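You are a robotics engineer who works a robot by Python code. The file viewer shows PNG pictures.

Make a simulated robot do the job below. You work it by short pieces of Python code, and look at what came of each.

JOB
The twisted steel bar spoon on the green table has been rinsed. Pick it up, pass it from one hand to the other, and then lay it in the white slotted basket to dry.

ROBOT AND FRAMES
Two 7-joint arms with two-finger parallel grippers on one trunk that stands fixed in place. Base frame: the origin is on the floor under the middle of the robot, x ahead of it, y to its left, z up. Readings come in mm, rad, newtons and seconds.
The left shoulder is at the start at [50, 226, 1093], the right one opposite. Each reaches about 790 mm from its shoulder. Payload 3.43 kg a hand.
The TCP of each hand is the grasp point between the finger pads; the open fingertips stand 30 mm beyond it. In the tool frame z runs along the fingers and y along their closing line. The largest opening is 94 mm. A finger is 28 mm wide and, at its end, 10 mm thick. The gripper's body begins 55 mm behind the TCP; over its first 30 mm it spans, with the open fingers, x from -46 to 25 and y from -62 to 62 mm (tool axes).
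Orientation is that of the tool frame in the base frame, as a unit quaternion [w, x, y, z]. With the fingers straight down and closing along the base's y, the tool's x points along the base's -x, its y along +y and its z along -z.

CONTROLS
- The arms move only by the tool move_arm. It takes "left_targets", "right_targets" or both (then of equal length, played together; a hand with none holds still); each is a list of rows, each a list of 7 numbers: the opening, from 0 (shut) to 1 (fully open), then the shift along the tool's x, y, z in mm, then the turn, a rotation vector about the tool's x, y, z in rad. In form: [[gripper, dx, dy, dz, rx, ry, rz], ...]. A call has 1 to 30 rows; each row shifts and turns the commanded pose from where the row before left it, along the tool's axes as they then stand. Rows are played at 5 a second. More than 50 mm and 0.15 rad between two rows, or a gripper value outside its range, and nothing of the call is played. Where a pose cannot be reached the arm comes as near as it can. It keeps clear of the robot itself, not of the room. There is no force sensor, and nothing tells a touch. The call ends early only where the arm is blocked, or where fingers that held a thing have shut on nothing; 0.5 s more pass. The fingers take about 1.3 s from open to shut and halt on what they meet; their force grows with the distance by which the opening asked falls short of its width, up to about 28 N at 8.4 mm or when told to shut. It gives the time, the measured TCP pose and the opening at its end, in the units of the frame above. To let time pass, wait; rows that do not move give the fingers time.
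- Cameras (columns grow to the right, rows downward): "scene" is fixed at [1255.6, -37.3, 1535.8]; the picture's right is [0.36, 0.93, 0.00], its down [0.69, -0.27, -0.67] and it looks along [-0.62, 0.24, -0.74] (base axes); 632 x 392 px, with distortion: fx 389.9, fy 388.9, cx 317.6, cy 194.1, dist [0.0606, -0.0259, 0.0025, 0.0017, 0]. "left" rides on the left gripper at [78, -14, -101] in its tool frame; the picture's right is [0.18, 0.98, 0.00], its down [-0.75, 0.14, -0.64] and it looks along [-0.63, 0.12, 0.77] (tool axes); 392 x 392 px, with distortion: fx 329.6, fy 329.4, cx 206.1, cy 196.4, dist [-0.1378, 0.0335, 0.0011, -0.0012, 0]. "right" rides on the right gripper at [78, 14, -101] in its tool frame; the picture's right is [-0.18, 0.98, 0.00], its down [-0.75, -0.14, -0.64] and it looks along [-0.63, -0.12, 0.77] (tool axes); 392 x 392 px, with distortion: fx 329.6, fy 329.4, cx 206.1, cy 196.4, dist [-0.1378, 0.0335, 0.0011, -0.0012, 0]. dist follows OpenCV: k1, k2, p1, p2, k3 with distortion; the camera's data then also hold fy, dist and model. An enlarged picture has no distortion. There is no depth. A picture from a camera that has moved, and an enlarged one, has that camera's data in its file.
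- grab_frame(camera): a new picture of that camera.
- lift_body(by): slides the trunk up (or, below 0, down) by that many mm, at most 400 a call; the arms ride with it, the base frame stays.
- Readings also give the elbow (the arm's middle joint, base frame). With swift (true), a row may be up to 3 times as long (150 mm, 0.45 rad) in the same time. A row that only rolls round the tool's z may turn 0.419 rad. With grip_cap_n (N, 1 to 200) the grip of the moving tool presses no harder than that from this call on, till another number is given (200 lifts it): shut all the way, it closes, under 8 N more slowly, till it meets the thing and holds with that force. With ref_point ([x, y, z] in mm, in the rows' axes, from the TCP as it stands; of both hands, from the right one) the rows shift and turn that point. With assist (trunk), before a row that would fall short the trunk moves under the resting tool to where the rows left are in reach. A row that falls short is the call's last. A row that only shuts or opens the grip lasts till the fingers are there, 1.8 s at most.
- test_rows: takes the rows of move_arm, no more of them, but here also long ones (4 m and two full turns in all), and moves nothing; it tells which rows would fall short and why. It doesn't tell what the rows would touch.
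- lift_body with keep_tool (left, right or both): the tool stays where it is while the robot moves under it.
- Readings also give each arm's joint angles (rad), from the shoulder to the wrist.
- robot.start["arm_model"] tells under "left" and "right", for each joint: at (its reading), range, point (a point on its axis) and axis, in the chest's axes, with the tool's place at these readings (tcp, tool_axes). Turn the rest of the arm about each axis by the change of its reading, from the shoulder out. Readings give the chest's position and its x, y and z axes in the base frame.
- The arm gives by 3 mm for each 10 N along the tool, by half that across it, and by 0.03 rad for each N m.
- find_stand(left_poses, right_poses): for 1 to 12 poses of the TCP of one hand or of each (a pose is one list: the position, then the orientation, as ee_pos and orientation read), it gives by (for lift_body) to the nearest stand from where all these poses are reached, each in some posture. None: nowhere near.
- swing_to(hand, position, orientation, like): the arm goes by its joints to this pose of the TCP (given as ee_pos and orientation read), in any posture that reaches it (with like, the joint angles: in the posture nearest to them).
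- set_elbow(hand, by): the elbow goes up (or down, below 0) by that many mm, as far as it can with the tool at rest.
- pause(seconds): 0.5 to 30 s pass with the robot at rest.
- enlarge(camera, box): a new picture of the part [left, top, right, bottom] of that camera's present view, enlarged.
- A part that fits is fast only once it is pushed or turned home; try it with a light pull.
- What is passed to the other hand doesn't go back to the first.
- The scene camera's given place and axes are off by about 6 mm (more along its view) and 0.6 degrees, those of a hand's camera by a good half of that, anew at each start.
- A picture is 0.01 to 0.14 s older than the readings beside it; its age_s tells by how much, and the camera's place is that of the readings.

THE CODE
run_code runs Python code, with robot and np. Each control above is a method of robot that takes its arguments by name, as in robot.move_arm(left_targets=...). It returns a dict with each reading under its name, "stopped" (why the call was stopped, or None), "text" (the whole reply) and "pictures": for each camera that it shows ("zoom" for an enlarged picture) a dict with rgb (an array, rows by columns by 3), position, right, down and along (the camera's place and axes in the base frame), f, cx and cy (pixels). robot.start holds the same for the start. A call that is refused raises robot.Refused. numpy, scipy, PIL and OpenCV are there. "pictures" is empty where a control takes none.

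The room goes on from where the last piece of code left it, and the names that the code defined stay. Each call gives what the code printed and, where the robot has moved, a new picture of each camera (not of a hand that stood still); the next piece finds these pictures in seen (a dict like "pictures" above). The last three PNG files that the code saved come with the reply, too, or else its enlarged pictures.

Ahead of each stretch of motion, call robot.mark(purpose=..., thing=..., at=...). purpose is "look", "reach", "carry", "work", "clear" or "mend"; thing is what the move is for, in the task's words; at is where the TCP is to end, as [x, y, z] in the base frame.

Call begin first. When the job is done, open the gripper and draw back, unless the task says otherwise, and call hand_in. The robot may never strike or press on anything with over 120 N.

Request:
begin()

```text
The code runs in /workdir/runs/start0.
t: 0.0
left_ee_pos: [325.8, 316.5, 1033.8]
left_orientation: [0.0, 0.0, 1.0, 0.0]
left_width: 93.7
left_joint angles: [-0.112, 2.086, 0.354, 2.155, 2.117, -1.464, 0.677]
left_elbow: [84.9, 487.0, 1245.5]
right_ee_pos: [346.1, -27.5, 1103.3]
right_orientation: [0.0, 0.001, 1.0, 0.0]
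right_width: 94.0
right_joint angles: [2.108, 0.36, -1.503, 1.773, -1.021, 1.709, -1.67]
right_elbow: [300.0, -312.6, 1244.7]
trunk travel left (down, up): [-121.0, 146.0]
chest position: [0.0, 0.2, 1093.4]
chest axes: [[1.0, -0.0002, 0.0], [0.0002, 1.0, 0.0], [0.0, 0.0, 1.0]]
at 0 s; pictures: scene, right, left
```

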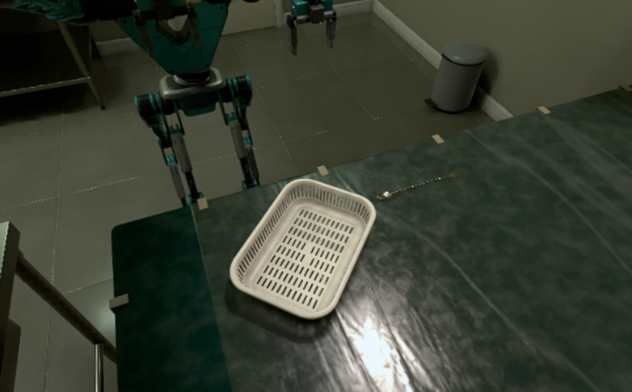

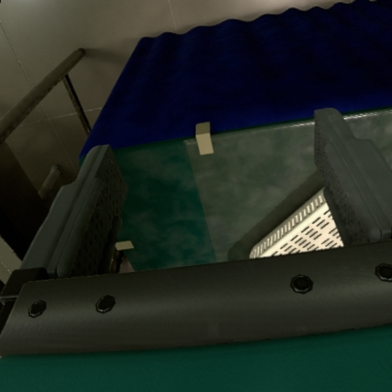

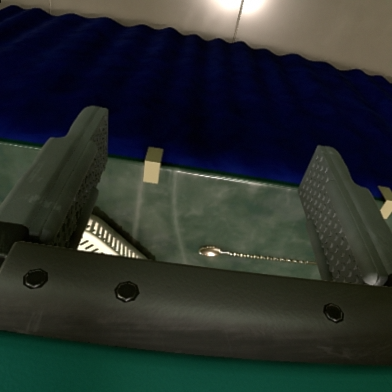

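```python
import numpy as np, cv2
from PIL import Image
S=robot.start
print(S.keys())
for k,v in S['pictures'].items():
    print(k,{a:(b if a!='rgb' else b.shape) for a,b in v.items()})
print(S['arm_model'])
z1=robot.enlarge(camera='scene',box=[365,150,475,220])
z2=robot.enlarge(camera='scene',box=[215,165,395,335])
z3=robot.enlarge(camera='left',box=[185,190,330,320])
for z in (z1,z2,z3):
    print({a:(b if a!='rgb' else b.shape) for a,b in z['pictures']['zoom'].items()})
```

```text
dict_keys(['stopped', 'text', 't', 'left_ee_pos', 'left_orientation', 'left_width', 'left_joint angles', 'left_elbow', 'right_ee_pos', 'right_orientation', 'right_width', 'right_joint angles', 'right_elbow', 'trunk travel left (down, up)', 'chest position', 'chest axes', 'pictures', 'arm_model'])
scene {'position': array([1255.6,  -37.3, 1535.8]), 'right': array([0.3628, 0.9319, 0.    ]), 'down': array([ 0.6934, -0.2699, -0.6681]), 'along': array([-0.6226,  0.2424, -0.744 ]), 'f': 389.9, 'cx': 317.6, 'cy': 194.1, 'fy': 388.9, 'dist': array([ 0.0606, -0.0259,  0.0025,  0.0017,  0.    ]), 'model': 'radial', 'age_s': 0.084, 'rgb': (392, 632, 3)}
right {'position': array([ 268.2,  -12.1, 1203.5]), 'right': array([1.842e-01, 9.829e-01, 6.000e-04]), 'down': array([ 0.7532, -0.1416,  0.6424]), 'along': array([ 0.6316, -0.1179, -0.7663]), 'f': 329.6, 'cx': 206.1, 'cy': 196.4, 'fy': 329.4, 'dist': array([-0.1378,  0.0335,  0.0011, -0.0012,  0.    ]), 'model': 'radial', 'age_s': 0.096, 'rgb': (392, 392, 3)}
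left {'position': array([ 248.5,  300.8, 1134.9]), 'right': array([-1.835e-01,  9.831e-01, -5.000e-04]), 'down': array([0.7541, 0.1411, 0.6414]), 'along': array([ 0.6306,  0.1173, -0.7672]), 'f': 329.6, 'cx': 206.1, 'cy': 196.4, 'fy': 329.4, 'dist': array([-0.1378,  0.0335,  0.0011, -0.0012,  0.    ]), 'model': 'radial', 'age_s': 0.105, 'rgb': (392, 392, 3)}
{'left': {'at': [-0.1117, 2.08637, 0.355, 2.15531, 2.11743, -1.46346, 0.67719], 'range': [[-1.15192, 2.96706], [-0.40143, 2.56563], [-2.56563, 2.56563], [0.03491, 2.51327], [-2.86234, 2.86234], [-2.00713, 2.00713], [-3.00197, 3.00197]], 'point': [[50.0, 161.2, 0.0], [50.0, 225.6, 0.0], [55.0, 304.9, 44.6], [86.0, 486.5, 152.8], [170.5, 440.5, 153.0], [325.4, 316.0, 131.7], [325.4, 315.9, 76.7]], 'axis': [[0.0, -1.0, 0.0], [0.9938, 0.0, -0.1115], [-0.055, -0.87, -0.4899], [0.2545, 0.4622, -0.8495], [-0.7749, 0.623, 0.1069], [-0.6266, -0.7793, 0.0001], [-0.0001, 0.0002, 1.0]], 'slides': [False, False, False, False, False, False, False], 'tcp': [325.4, 315.9, -58.3], 'tool_axes': [[-1.0, 0.0, -0.0001], [0.0, 1.0, -0.0002], [0.0001, -0.0002, -1.0]]}, 'right': {'at': [2.10818, 0.35901, -1.5022, 1.77256, -1.02137, 1.70833, -1.67063], 'range': [[-1.15192, 2.96706], [-0.40143, 2.56563], [-2.56563, 2.56563], [0.03491, 2.51327], [-2.86234, 2.86234], [-2.00713, 2.00713], [-3.00197, 3.00197]], 'point': [[50.0, -161.2, 0.0], [50.0, -225.6, 0.0], [123.3, -257.6, 43.7], [299.7, -313.7, 150.3], [325.9, -224.1, 173.6], [345.7, -27.1, 201.1], [345.8, -27.1, 146.1]], 'axis': [[0.0, -1.0, 0.0], [0.5118, 0.0, -0.8591], [0.8043, -0.3514, 0.4792], [-0.5313, -0.0642, 0.8447], [0.0995, 0.9855, 0.1375], [-0.9949, 0.1005, -0.0001], [0.0001, 0.0004, -1.0]], 'slides': [False, False, False, False, False, False, False], 'tcp': [345.8, -27.0, 11.1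], 'tool_axes': [[-1.0, 0.0008, -0.0001], [0.0008, 1.0, 0.0004], [0.0001, 0.0004, -1.0]]}}
{'position': array([1255.6,  -37.3, 1535.8]), 'right': array([0.3628, 0.9319, 0.    ]), 'down': array([ 0.6934, -0.2699, -0.6681]), 'along': array([-0.6226,  0.2424, -0.744 ]), 'f': 2167.0, 'cx': -248.3, 'cy': 245.3, 'age_s': 0.084, 'rgb': (389, 632, 3)}
{'position': array([1255.6,  -37.3, 1535.8]), 'right': array([0.3628, 0.9319, 0.    ]), 'down': array([ 0.6934, -0.2699, -0.6681]), 'along': array([-0.6226,  0.2424, -0.744 ]), 'f': 897.8, 'cx': 344.9, 'cy': 67.2, 'age_s': 0.084, 'rgb': (389, 632, 3)}
{'position': array([ 248.5,  300.8, 1134.9]), 'right': array([-1.835e-01,  9.831e-01, -5.000e-04]), 'down': array([0.7541, 0.1411, 0.6414]), 'along': array([ 0.6306,  0.1173, -0.7672]), 'f': 858.1, 'cx': 55.8, 'cy': 37.1, 'age_s': 0.105, 'rgb': (392, 392, 3)}
at 0 s; pictures: 002_zoom.png, 003_zoom.png, 004_zoom.png
```

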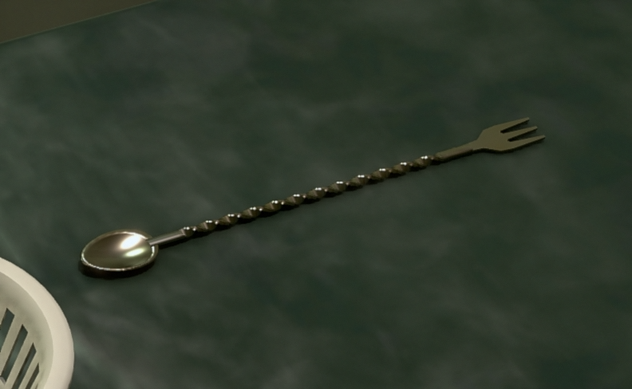

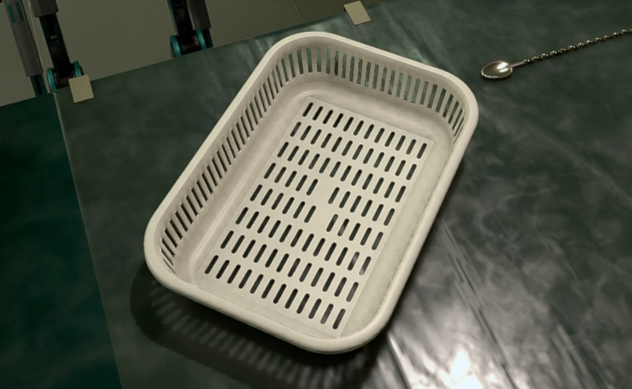

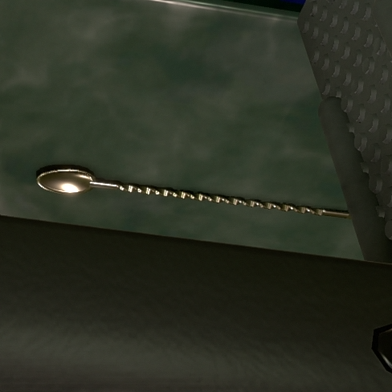

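```python
def ray(p,uv):
    u,v=uv
    if 'dist' in p and p['dist'] is not None:
        K=np.array([[p['f'],0,p['cx']],[0,p.get('fy',p['f']),p['cy']],[0,0,1.]])
        x,y=cv2.undistortPoints(np.array([[[u,v]]],float),K,np.array(p['dist'],float))[0,0]
    else:
        x=(u-p['cx'])/p['f'];y=(v-p['cy'])/p.get('fy',p['f'])
    d=np.array(p['along'])+x*np.array(p['right'])+y*np.array(p['down'])
    return np.array(p['position'],float),d/np.linalg.norm(d)
def tri(*rays):
    A=np.zeros((3,3));b=np.zeros(3)
    for o,d in rays:
        M=np.eye(3)-np.outer(d,d);A+=M;b+=M@o
    X=np.linalg.solve(A,b)
    return X,[float(np.linalg.norm(np.cross(X-o,d))) for o,d in rays]
def onz(p,uv,z):
    o,d=ray(p,uv);return o+d*(z-o[2])/d[2]
def proj(p,X):
    v=np.array(X,float)-p['position']
    c=np.array([v@p['right'],v@p['down'],v@p['along']])
    if 'dist' in p:
        K=np.array([[p['f'],0,p['cx']],[0,p.get('fy',p['f']),p['cy']],[0,0,1.]])
        return cv2.projectPoints(c[None],np.zeros(3),np.zeros(3),K,np.array(p['dist'],float))[0][0,0]
    return np.array([p['cx']+p['f']*c[0]/c[2],p['cy']+p['f']*c[1]/c[2]])
Z1,Z2,Z3=[z['pictures']['zoom'] for z in (z1,z2,z3)]
np.set_printoptions(precision=1,suppress=True)
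for n,a,b in [('bowltip',(82,261),(37,179)),('neck',(152,243),(92,182)),('tw0',(184,233),(118,187)),('tw1',(437,158),(324,212))]:
    print(n,tri(ray(Z1,a),ray(Z3,b)))
P=S['pictures']
# clips
print(tri(ray(P['scene'],(323,171)),ray(P['left'],(152,172))))
print(tri(ray(P['scene'],(203,204)),ray(P['right'],(205,144))))
a=robot.enlarge(camera='left',box=[120,135,185,200])['pictures']['zoom']
b=robot.enlarge(camera='scene',box=[270,140,375,205])['pictures']['zoom']
c=robot.enlarge(camera='right',box=[220,160,350,290])['pictures']['zoom']
```

```text
bowltip (array([674.1, 363.2, 762. ]), [4.807869532005745, 4.807869532005866])
neck (array([673.7, 400.7, 759.3]), [4.1053605919985205, 4.105360591998252])
tw0 (array([674.1, 418.1, 760.3]), [4.431070597617877, 4.431070597617612])
tw1 (array([673.6, 562. , 759.6]), [4.905060487028918, 4.905060487028983])
(array([527.3, 269.3, 756.2]), [6.197808314158559, 6.197808314158612])
(array([529.7, -69. , 758.7]), [6.403944714630024, 6.403944714630018])
at 0 s; pictures: 005_zoom.png, 006_zoom.png, 007_zoom.png
```

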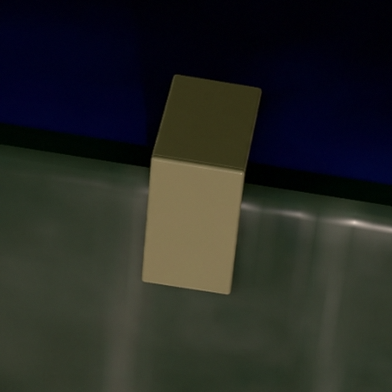

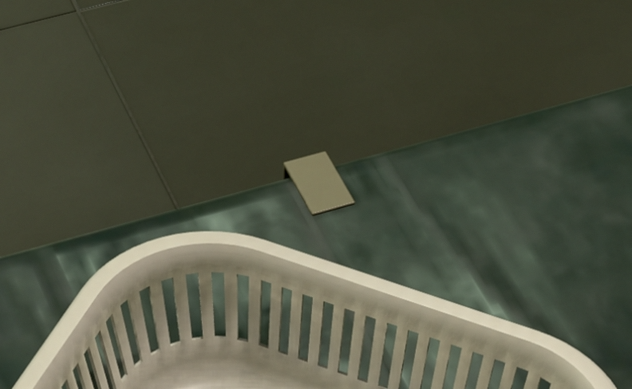

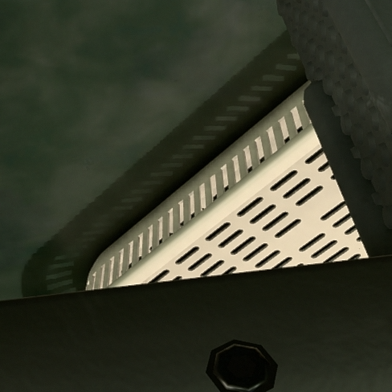

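```python
for n,pa,pb in [('c1',(152,157),(284,163)),('c2',(245,170),(325,152)),('c3',(230,294),(355,203)),('c4',(142,281),(312,213))]:
    print(n,tri(ray(a,pa),ray(b,pb)))
for z in (750,760):
    print(z,[onz(Z1,uv,z) for uv in [(82,261),(152,243),(184,233),(437,158),(476,145),(537,127),(528,118),(544,137),(115,232),(125,272)]])
print('floor slots',[onz(Z2,uv,760) for uv in [(307,100),(430,143),(336,331),(203,273)]])
for z in (810,825,840):
    print(z,'rim',[onz(Z2,uv,z) for uv in [(275,48),(152,220),(160,280),(300,347),(378,332),(474,130),(455,77),(335,35)]])
for k in P: Image.fromarray(P[k]['rgb']).resize((P[k]['rgb'].shape[1]*2,784),Image.LANCZOS).save(f's_{k}.png')
```

```text
c1 (array([508.8, 258.3, 758.1]), [5.966430358443492, 5.966430358443478])
c2 (array([508.4, 279.6, 757.9]), [6.034493694838659, 6.034493694838768])
c3 (array([545.4, 279.7, 757.8]), [5.797628751478693, 5.797628751478639])
c4 (array([545. , 258.3, 758.3]), [5.9655781187382955, 5.965578118738324])
750 [array([665.6, 364.1, 750. ]), array([667.5, 401.3, 750. ]), array([667.3, 419. , 750. ]), array([668.5, 563.2, 750. ]), array([667.8, 586.8, 750. ]), array([668.1, 623.4, 750. ]), array([660.9, 622.9, 750. ]), array([675.5, 622.4, 750. ]), array([654.5, 387.8, 750. ]), array([679.4, 380.1, 750. ])]
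760 [array([673.1, 359. , 760. ]), array([675. , 395.7, 760. ]), array([674.8, 413.2, 760. ]), array([675.9, 555.5, 760. ]), array([675.2, 578.9, 760. ]), array([675.6, 614.9, 760. ]), array([668.5, 614.5, 760. ]), array([682.9, 614. , 760. ]), array([662.1, 382.4, 760. ]), array([686.8, 374.8, 760. ])]
floor slots [array([637.1, 157.8, 760. ]), array([742.2, 261.2, 760. ]), array([907.1,  89.6, 760. ]), array([805.1,  -8.6, 760. ])]
810 rim [array([593.5, 137.4, 810. ]), array([762.7, -40.5, 810. ]), array([826.9, -48.2, 810. ]), array([931.9,  47.8, 810. ]), array([943.5, 114.8, 810. ]), array([776.5, 290.9, 810. ]), array([704.4, 304.4, 810. ]), array([598.9, 206.4, 810. ])]
825 rim [array([607.2, 133.8, 825. ]), array([772.8, -40.4, 825. ]), array([835.8, -47.9, 825. ]), array([938.6,  46.1, 825. ]), array([949.9, 111.6, 825. ]), array([786.4, 284.1, 825. ]), array([715.8, 297.4, 825. ]), array([612.5, 201.4, 825. ])]
840 rim [array([620.9, 130.2, 840. ]), array([783. , -40.4, 840. ]), array([844.6, -47.7, 840. ]), array([945.3,  44.3, 840. ]), array([956.4, 108.5, 840. ]), array([796.3, 277.3, 840. ]), array([727.2, 290.3, 840. ]), array([626.1, 196.4, 840. ])]
at 0 s; pictures: s_scene.png, s_right.png, s_left.png
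```

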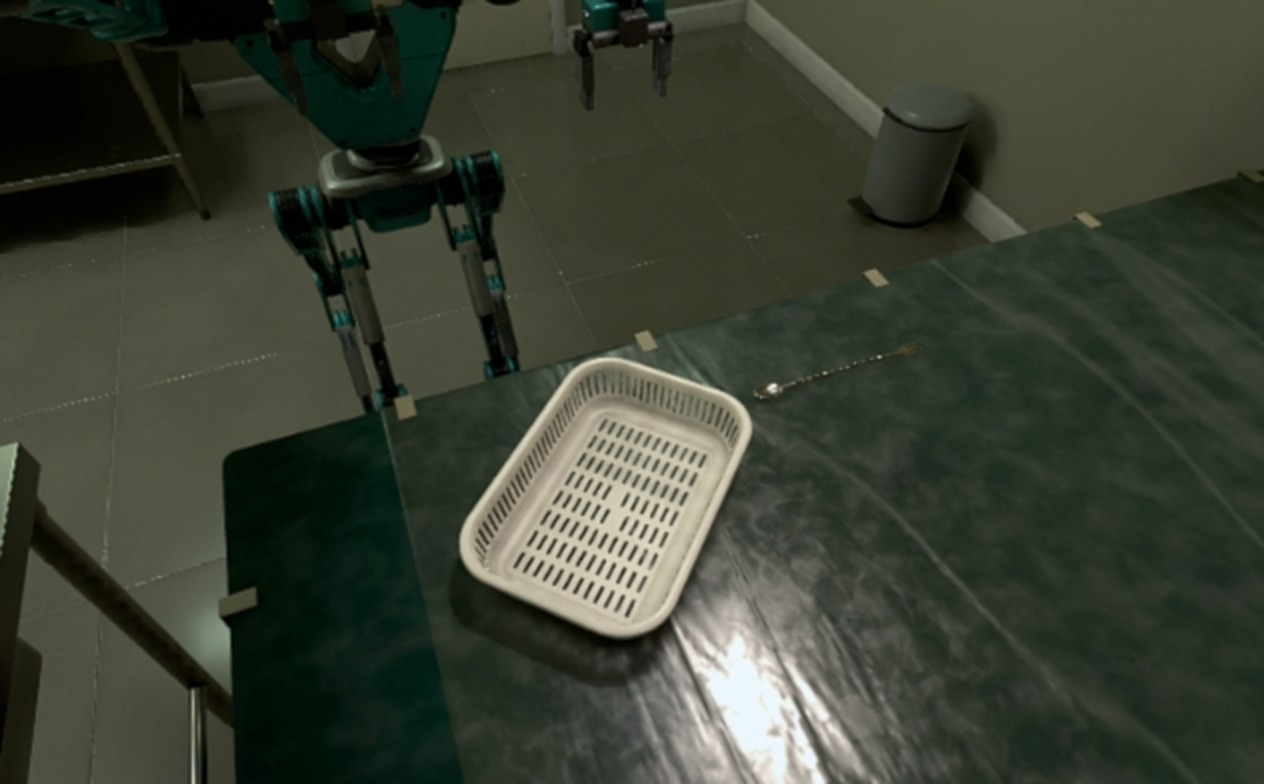

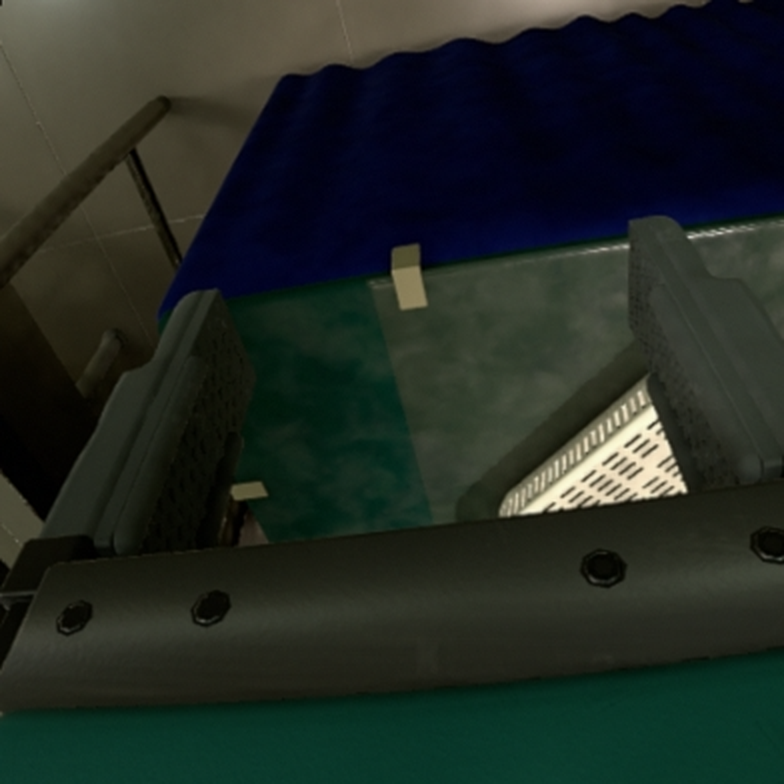

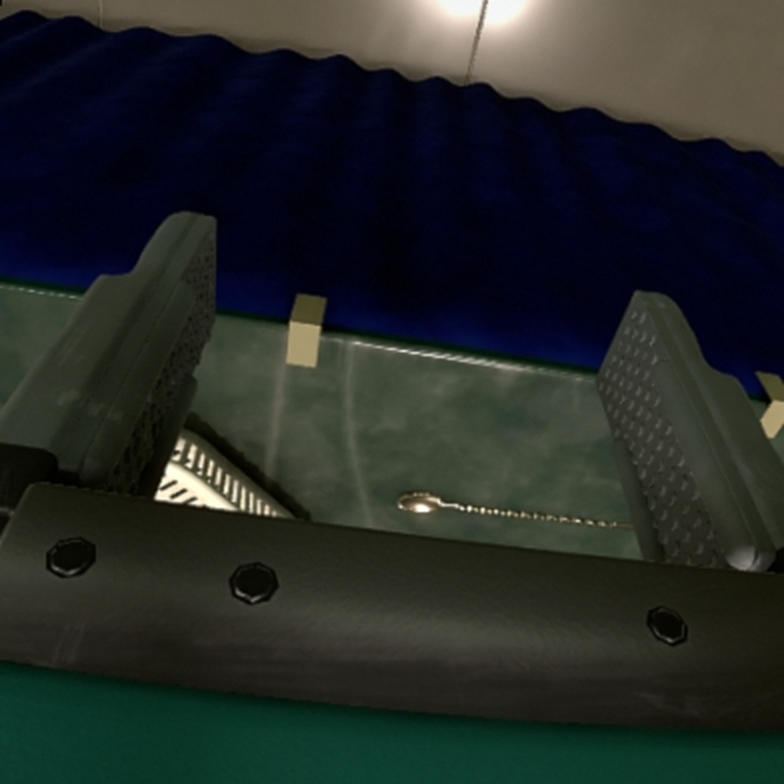

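```python
g1=robot.enlarge(camera='scene',box=[262,0,367,65])['pictures']['zoom']
g2=robot.enlarge(camera='scene',box=[115,0,220,65])['pictures']['zoom']
g3=robot.enlarge(camera='left',box=[0,90,150,240])['pictures']['zoom']
from scipy.spatial.transform import Rotation as Rot, Slerp
def q2R(q): return Rot.from_quat([q[1],q[2],q[3],q[0]]).as_matrix()
def R2q(R):
    x,y,z,w=Rot.from_matrix(R).as_quat(); return [float(w),float(x),float(y),float(z)]
for g,h in ((g1,'left'),(g2,'right')):
    R=q2R(S[h+'_orientation']);p=np.array(S[h+'_ee_pos'])
    im=cv2.resize(g['rgb'],None,fx=2,fy=2,interpolation=cv2.INTER_CUBIC)
    im=(255*(im/255.)**0.6).astype(np.uint8)
    for sx in (-14,14):
        for sy in (-57,-47,47,57):
            u=proj(g,p+R@[sx,sy,30]);cv2.circle(im,(int(u[0]*2),int(u[1]*2)),2,(255,0,0),-1)
    for sx in (-46,25):
        for sy in (-62,62):
          for sz in (-55,-85):
            u=proj(g,p+R@[sx,sy,sz]);cv2.circle(im,(int(u[0]*2),int(u[1]*2)),2,(255,255,0),-1)
    Image.fromarray(im).save(f'g_{h}.png')
Image.fromarray(cv2.resize((255*(g3['rgb']/255.)**0.6).astype(np.uint8),None,fx=2,fy=2)).save('g3.png')
```

```text
at 0 s; pictures: g_left.png, g_right.png, g3.png
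```

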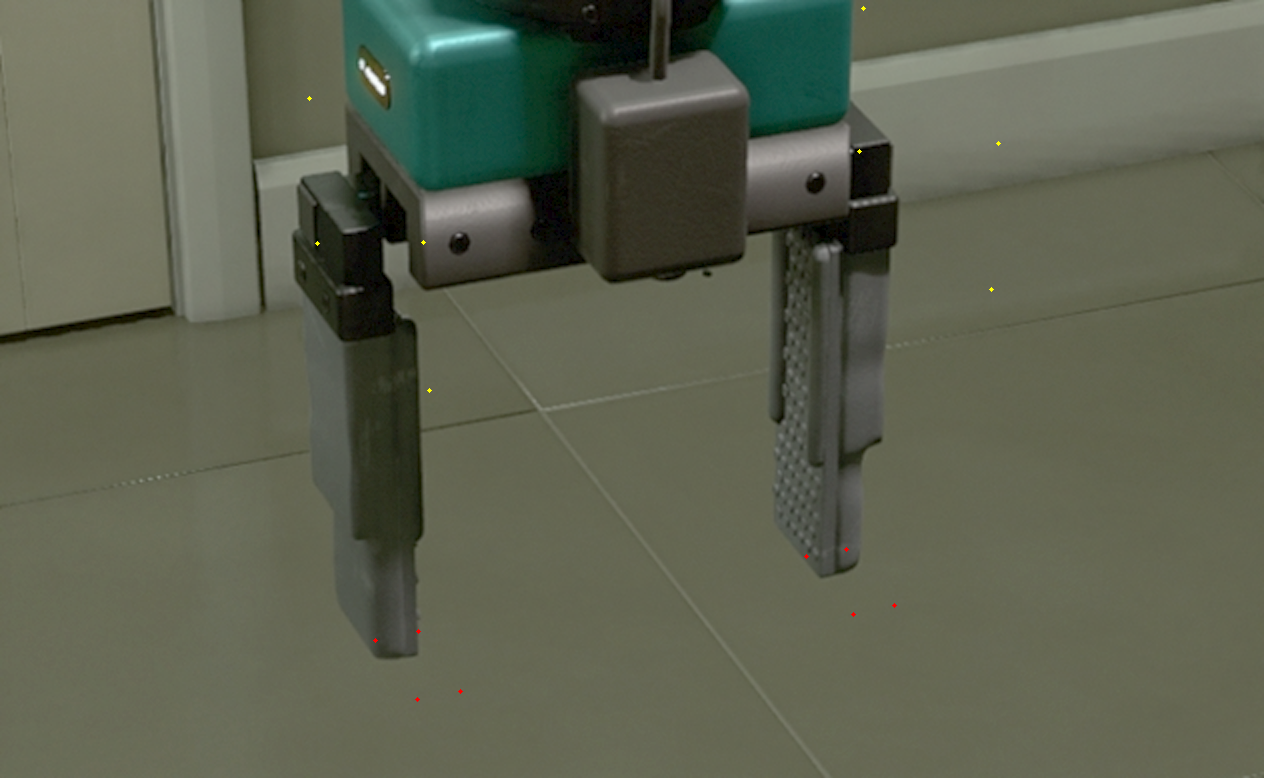

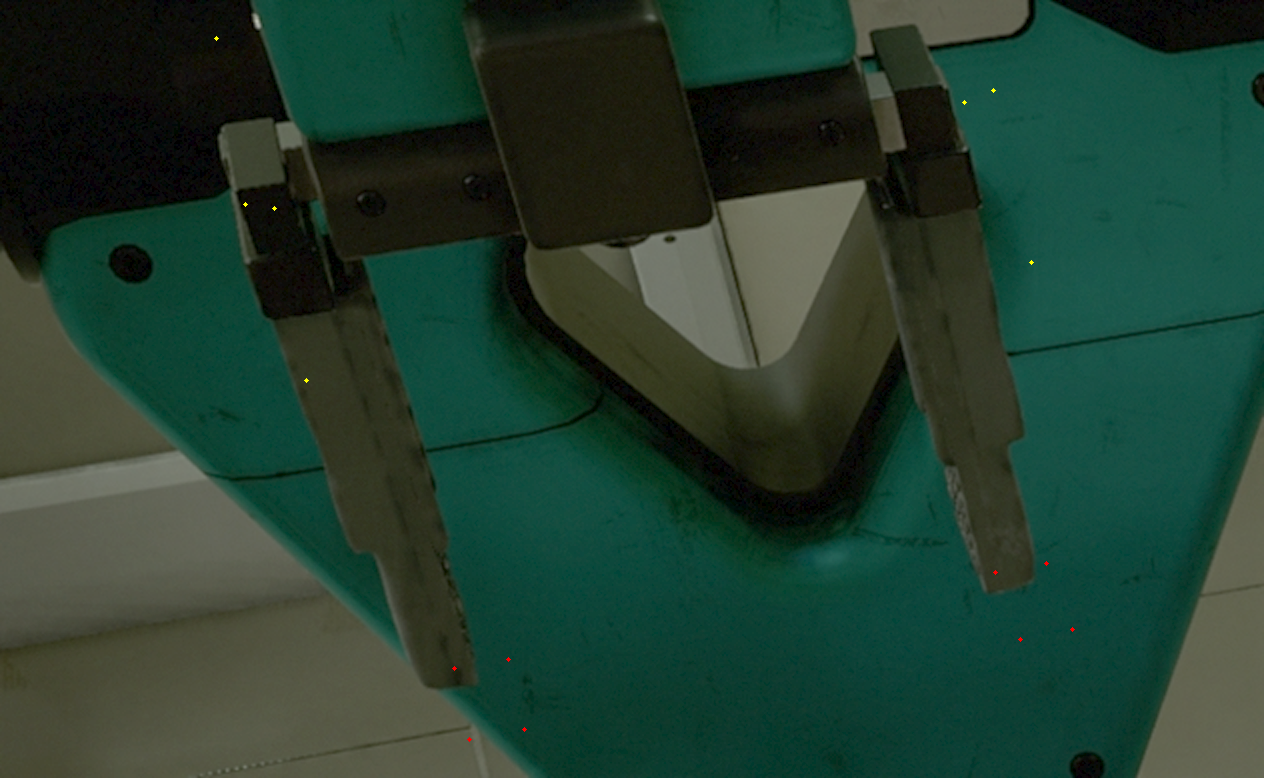

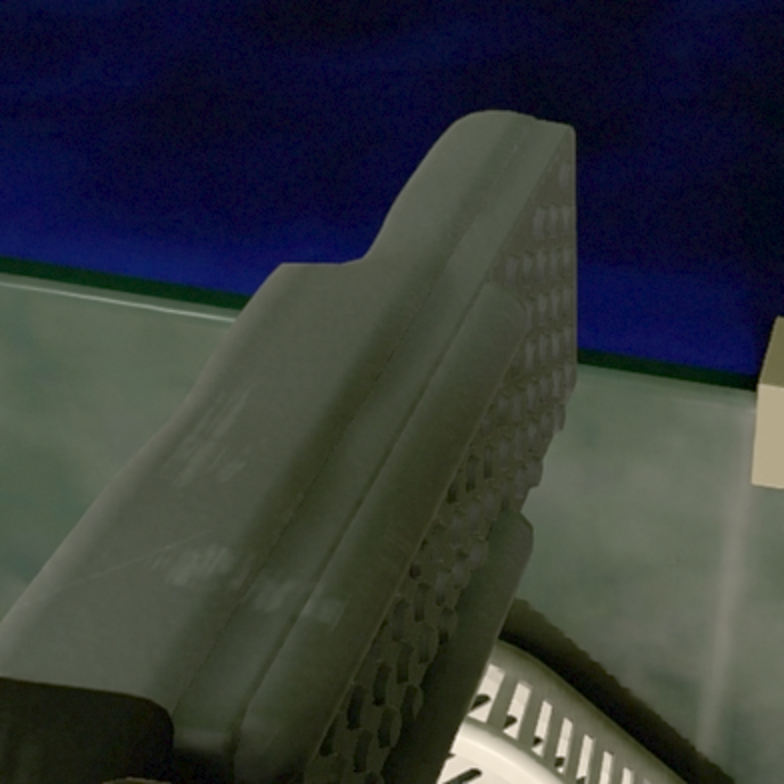

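```python
def gam(im,g=0.6): return (255*(im/255.)**g).astype(np.uint8)
def zoom(cam,box): return robot.enlarge(camera=cam,box=[int(round(v)) for v in box])['pictures']['zoom']
def mosaic(ims,name,s=2,g=0.6):
    ims=[cv2.resize(gam(i,g),None,fx=s,fy=s,interpolation=cv2.INTER_CUBIC) if s!=1 else gam(i,g) for i in ims]
    Image.fromarray(np.hstack(ims)).save(name)
FL=[zoom('left',[65,95,145,175]),zoom('left',[275,130,355,210])]
FR=[zoom('right',[75,130,155,210]),zoom('right',[280,95,360,175])]
def over(g,pts,s=2,gg=0.6):
    im=cv2.resize(gam(g['rgb'],gg),None,fx=s,fy=s,interpolation=cv2.INTER_CUBIC)
    for X in pts:
        u=proj(g,X);cv2.circle(im,(int(round((u[0]+.5)*s-.5)),int(round((u[1]+.5)*s-.5))),2,(255,0,0),-1)
    return im
for F,h in ((FL,'left'),(FR,'right')):
    R=q2R(S[h+'_orientation']);p=np.array(S[h+'_ee_pos'])
    pts=[p+R@[sx,sy,30] for sx in (-14,14) for sy in (-47,47)]
    Image.fromarray(np.hstack([over(g,pts) for g in F])).save(f'f_{h}.png')
cr=zoom('right',[175,110,240,175]); cs=zoom('scene',[150,172,255,237])
mosaic([cr['rgb'][:389],cs['rgb']],'clip.png',s=1)
```

```text
at 0 s; pictures: f_left.png, f_right.png, clip.png
```

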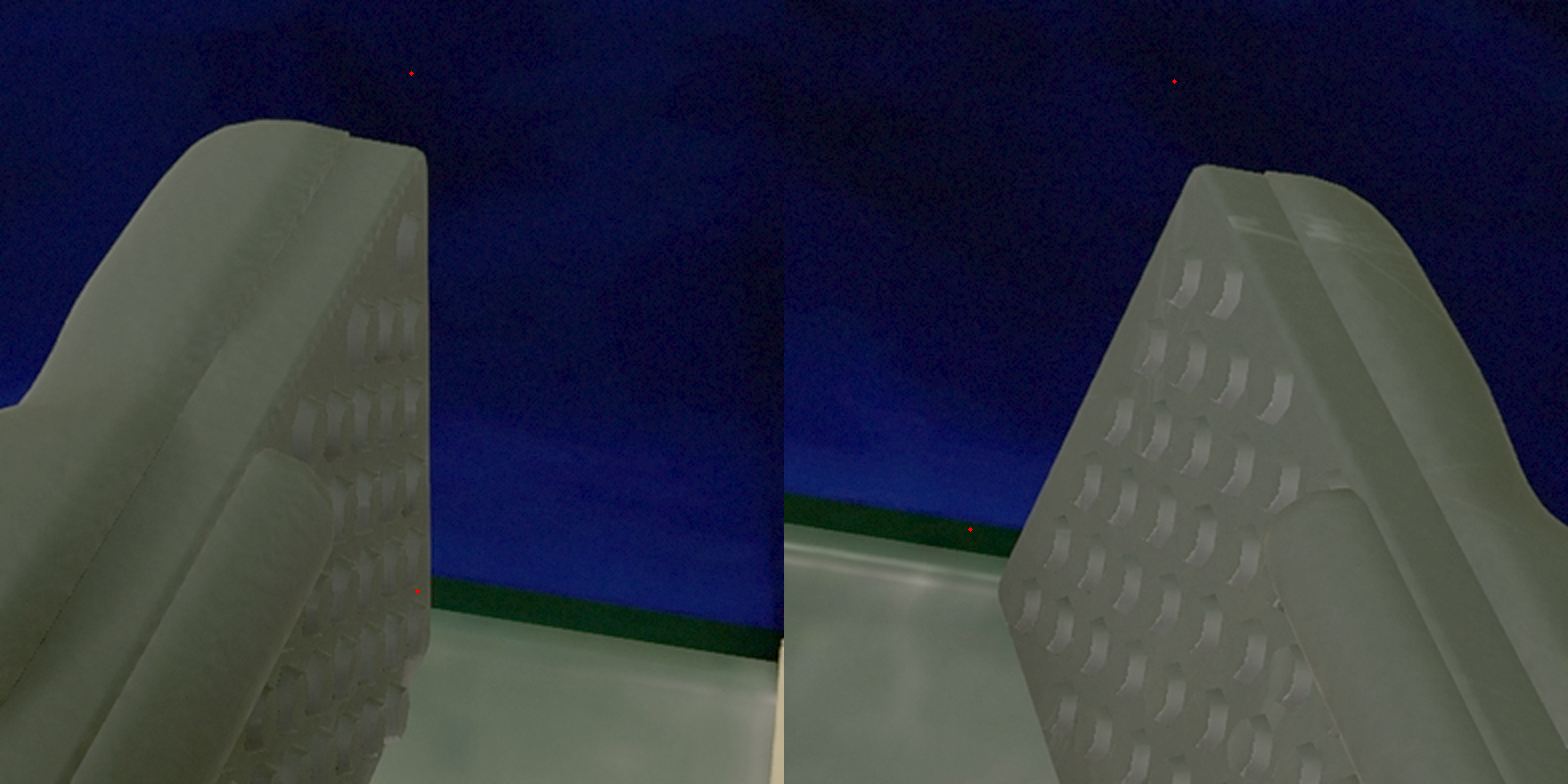

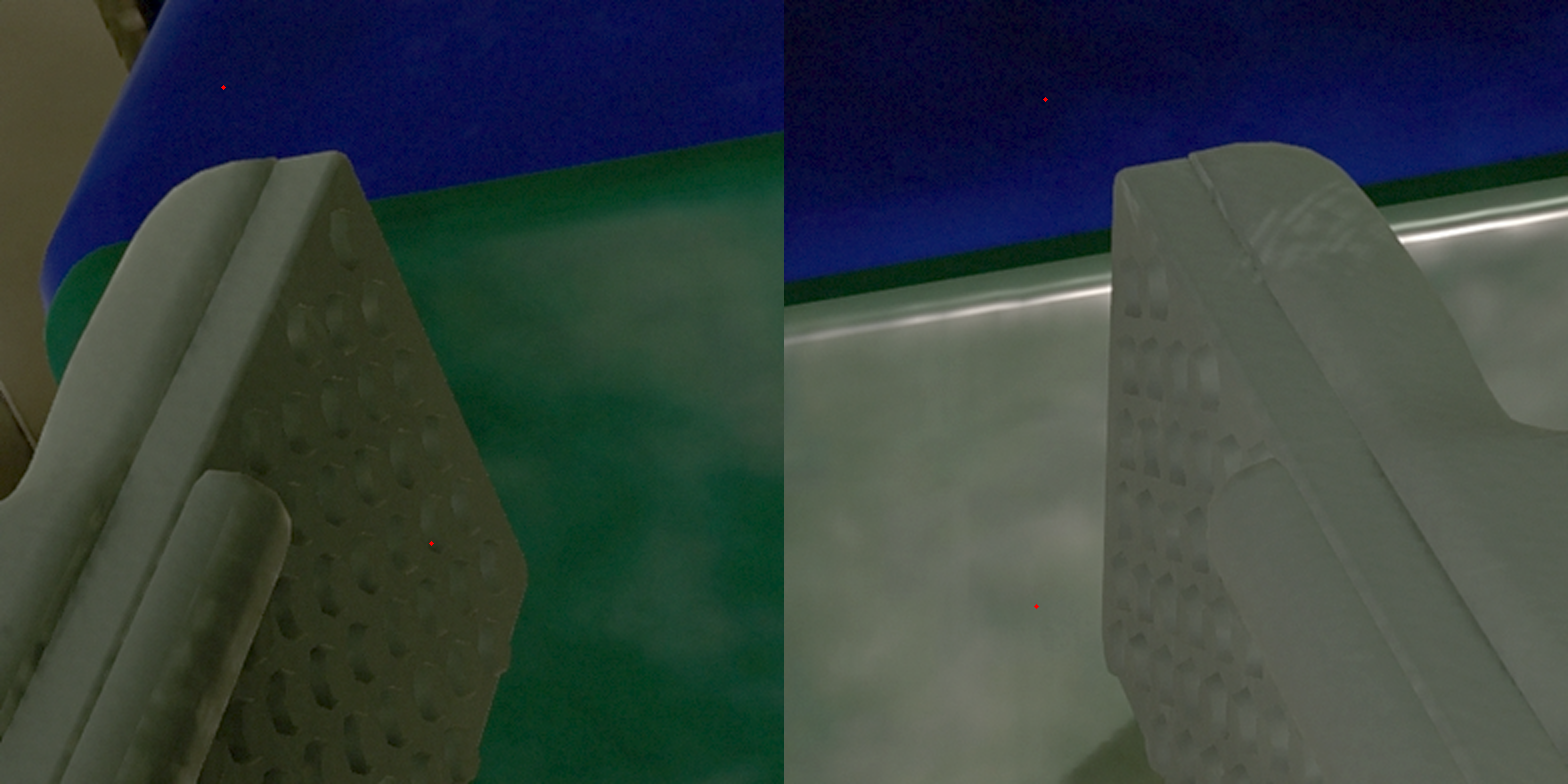

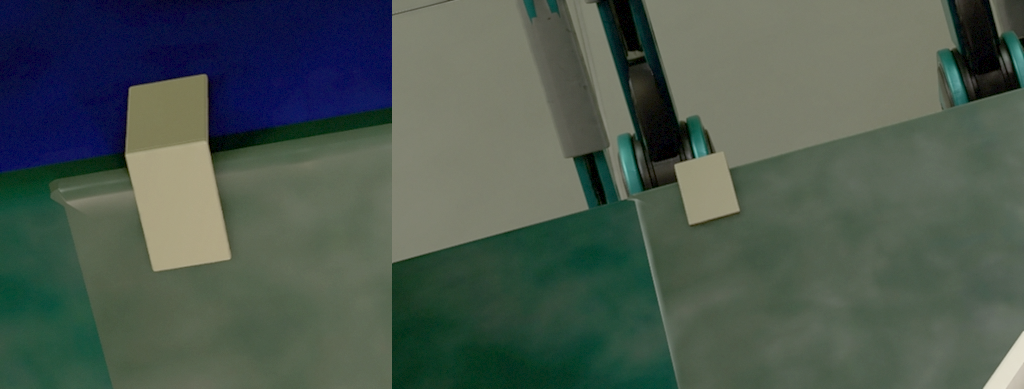

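```python
from scipy.optimize import least_squares, minimize
CAL={'scene':np.zeros(6),'left':np.zeros(6),'right':np.zeros(6)}
def cal(p,cam,c=None):
    c=CAL[cam] if c is None else c
    M=np.column_stack([p['right'],p['down'],p['along']])
    M2=M@Rot.from_rotvec(c[3:]).as_matrix()
    q=dict(p);q['position']=np.array(p['position'])+M@c[:3];q['right'],q['down'],q['along']=M2.T
    return q
def pose(r,h): return np.array(r[h+'_ee_pos'],float),q2R(r[h+'_orientation'])
def h2(u,v,off=0): return ((u-off+.5)/2-.5,(v+.5)/2-.5)
# finger obs: (cam,pic,uv,pose,width,sx,sy)
pl,pr=pose(S,'left'),pose(S,'right')
FO=[('left',FL[0],h2(427,148),pl,94,1,-1),('left',FL[0],h2(431,645),pl,94,-1,-1),
    ('left',FL[1],h2(1198,163,784),pl,94,1,1),('left',FL[1],h2(997,593,784),pl,94,-1,1),
    ('right',FR[0],h2(346,149),pr,94,1,-1),('right',FR[0],h2(531,574),pr,94,-1,-1),
    ('right',FR[1],h2(1115,169,784),pr,94,1,1),('right',FR[1],h2(1101,655,784),pr,94,-1,1),
    ('scene',g1,h2(418,655),pl,94,-1,-1),('scene',g1,h2(820,577),pl,94,-1,1),('scene',g1,h2(775,521),pl,94,1,1),
    ('scene',g2,h2(479,684),pr,94,-1,-1),('scene',g2,h2(985,594),pr,94,-1,1)]
PO={'c1':[('left',a,(152,157)),('scene',b,(284,163))],'c2':[('left',a,(245,170)),('scene',b,(325,152))],
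    'c3':[('left',a,(230,294)),('scene',b,(355,203))],'c4':[('left',a,(142,281)),('scene',b,(312,213))],
    'd1':[('right',cr,(125,154)),('scene',cs,(674-392,164))],'d2':[('right',cr,(209,141)),('scene',cs,(723-392,152))],
    'd3':[('right',cr,(231,259)),('scene',cs,(740-392,211))],'d4':[('right',cr,(153,271)),('scene',cs,(689-392,225))],
    'neck':[('left',Z3,(92,182)),('scene',Z1,(152,243))]}
def bundle(verbose=True):
    names=list(PO)
    X0=[tri(*[ray(cal(p,c),uv) for c,p,uv in PO[n]])[0] for n in names]
    def res(v):
        C={'scene':v[:6],'left':v[6:12],'right':v[12:18]};hw,tz,dy=v[18:21]
        r=list(C['scene']/[4,4,8,.007,.007,.007])+list(C['left']/[2.2,2.2,4,.004,.004,.004])+list(C['right']/[2.2,2.2,4,.004,.004,.004])
        r+=[(hw-13.5)/.7,(tz-29.7)/.4,dy/.4]
        for c,p,uv,(t,R),w,sx,sy in FO:
            r+=list((proj(cal(p,c,C[c]),t+R@[sx*hw,sy*(w/2+dy),tz])-uv)/(2. if c=='scene' else 3.))
        for i,n in enumerate(names):
            for c,p,uv in PO[n]:
                r+=list((proj(cal(p,c,C[c]),v[21+3*i:24+3*i])-uv)/2.)
        zc=[v[23+3*i] for i,n in enumerate(names) if n in('c1','c2','c3','c4','d1','d2','d3','d4')]
        r+=list((np.array(zc)-np.mean(zc))/.5)
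        return np.array(r)
    s=least_squares(res,np.r_[CAL['scene'],CAL['left'],CAL['right'],13.5,29.7,0,np.ravel(X0)],x_scale='jac')
    v=s.x;CAL['scene'],CAL['left'],CAL['right']=v[:6],v[6:12],v[12:18]
    sd=np.sqrt(np.diag(np.linalg.inv(s.jac.T@s.jac)))
    if verbose:
        for k in CAL: print(k,CAL[k][:3],np.degrees(CAL[k][3:]).round(2).tolist())
        print('pad',v[18:21],'cost',s.cost,'maxres',np.abs(s.fun).max())
        for i,n in enumerate(names): print(n,v[21+3*i:24+3*i],sd[21+3*i:24+3*i])
    return s
s=bundle()
for n,u1,u2 in [('bowltip',(82,261),(37,179)),('neck',(152,243),(92,182)),('tw0',(184,233),(118,187)),('tw1',(437,158),(324,212))]:
    print(n,tri(ray(cal(Z1,'scene'),u1),ray(cal(Z3,'left'),u2)))
sa=zoom('scene',[370,175,420,207]);sb=zoom('scene',[420,160,470,192]);la=zoom('left',[192,228,242,278]);lb=zoom('left',[270,235,320,285])
mosaic([sa['rgb'],sb['rgb']],'sp1.png',s=1.25);mosaic([la['rgb'],lb['rgb']],'sp2.png')
```

```text
scene [ 1.4  1.4 -2. ] [-0.34, 0.43, -0.16]
left [-0.5 -2.6 -0.5] [0.18, -0.15, -0.22]
right [-3.7 -1.6 -5.2] [0.01, -0.29, -0.1]
pad [13.7 29.6  0.4] cost 10.505332995953745 maxres 1.676939938223174
c1 [513.  260.7 748.9] [1.  0.9 1.2]
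c2 [512.6 282.4 748.8] [1.  0.9 1.2]
c3 [550.1 282.4 748.9] [1.1 0.9 1.2]
c4 [549.8 260.7 749.1] [1.1 0.9 1.2]
d1 [512.8 -80.9 748.9] [1.2 0.8 1.2]
d2 [513.2 -58.7 748.9] [1.2 0.8 1.2]
d3 [550.1 -58.9 748.9] [1.2 0.9 1.2]
d4 [550.  -80.9 748.9] [1.2 0.9 1.2]
neck [680.1 405.  750.7] [1.5 1.5 1.8]
bowltip (array([680.3, 366.8, 753.7]), [0.1029544130579694, 0.10295441305810747])
neck (array([680. , 404.9, 750.6]), [0.6690775185583857, 0.6690775185583022])
tw0 (array([680.4, 422.6, 751.5]), [0.25507996053831866, 0.25507996053846893])
tw1 (array([680., 569., 750.]), [0.7578011071413642, 0.7578011071411193])
at 0 s; pictures: sp1.png, sp2.png
```

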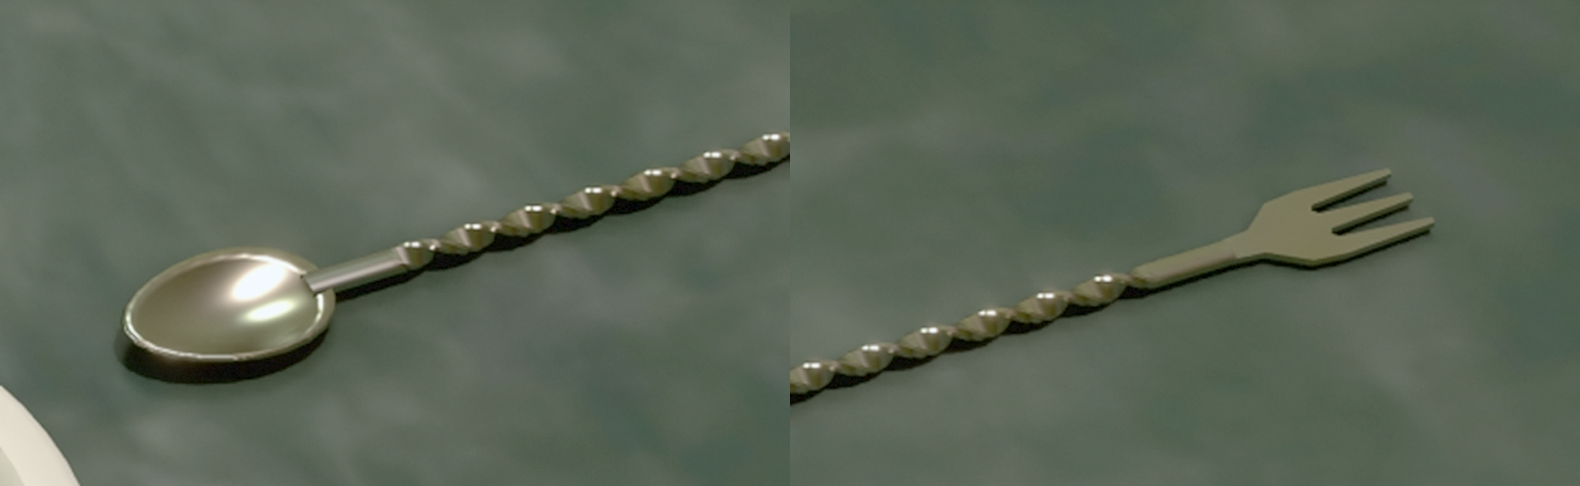

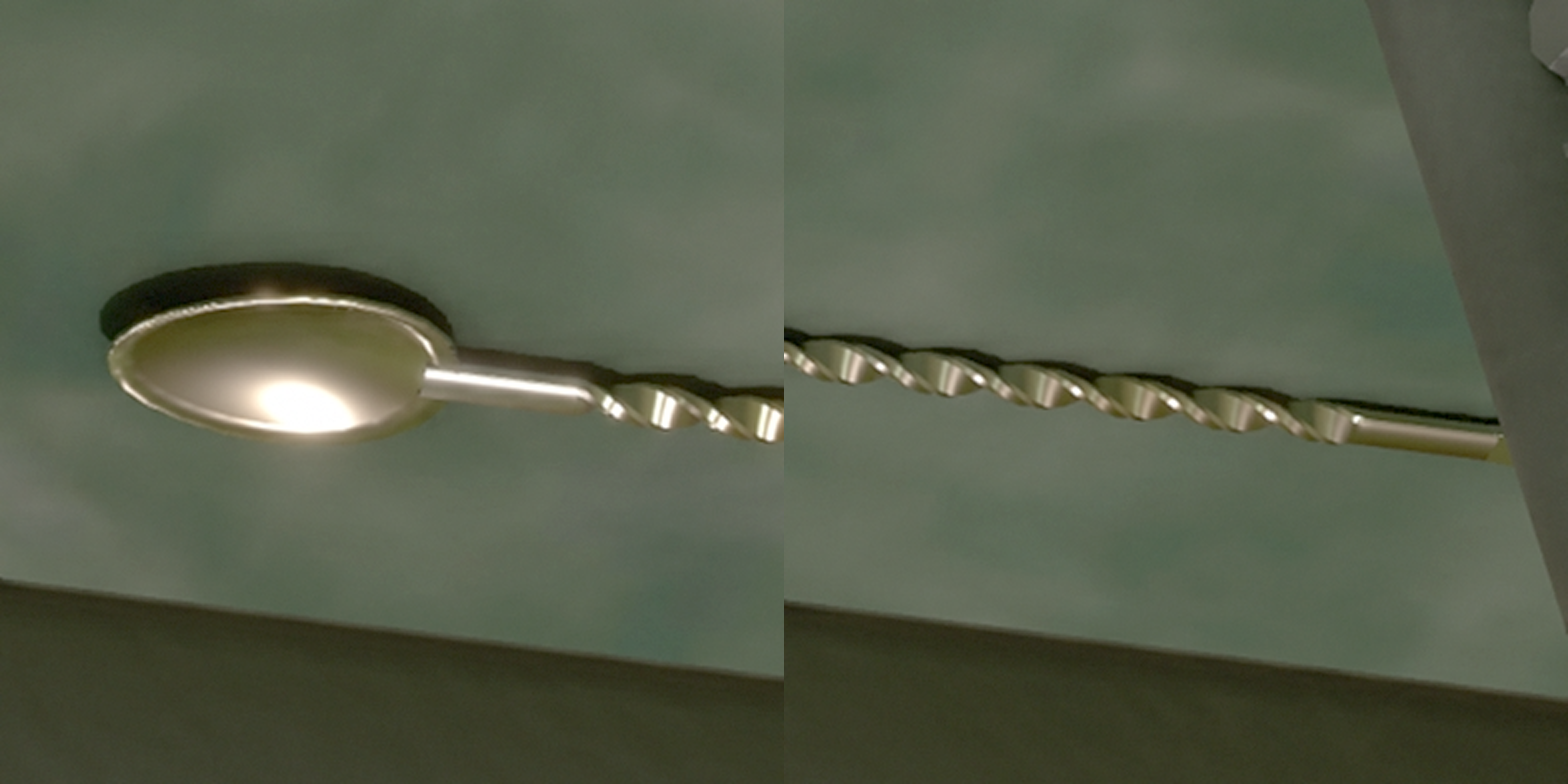

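```python
B=zoom('scene',[190,172,420,326]);Bc=cal(B,'scene')
im=B['rgb'];g=cv2.cvtColor(im,cv2.COLOR_RGB2GRAY)
Image.fromarray(cv2.resize(im,None,fx=2.5,fy=2.5,interpolation=cv2.INTER_CUBIC)).save('b.png')
bl=zoom('left',[70,190,165,285]);br=zoom('right',[235,170,345,280])
mosaic([bl['rgb'],br['rgb']],'b2.png',g=0.7)
```

```text
at 0 s; pictures: b.png, b2.png
```

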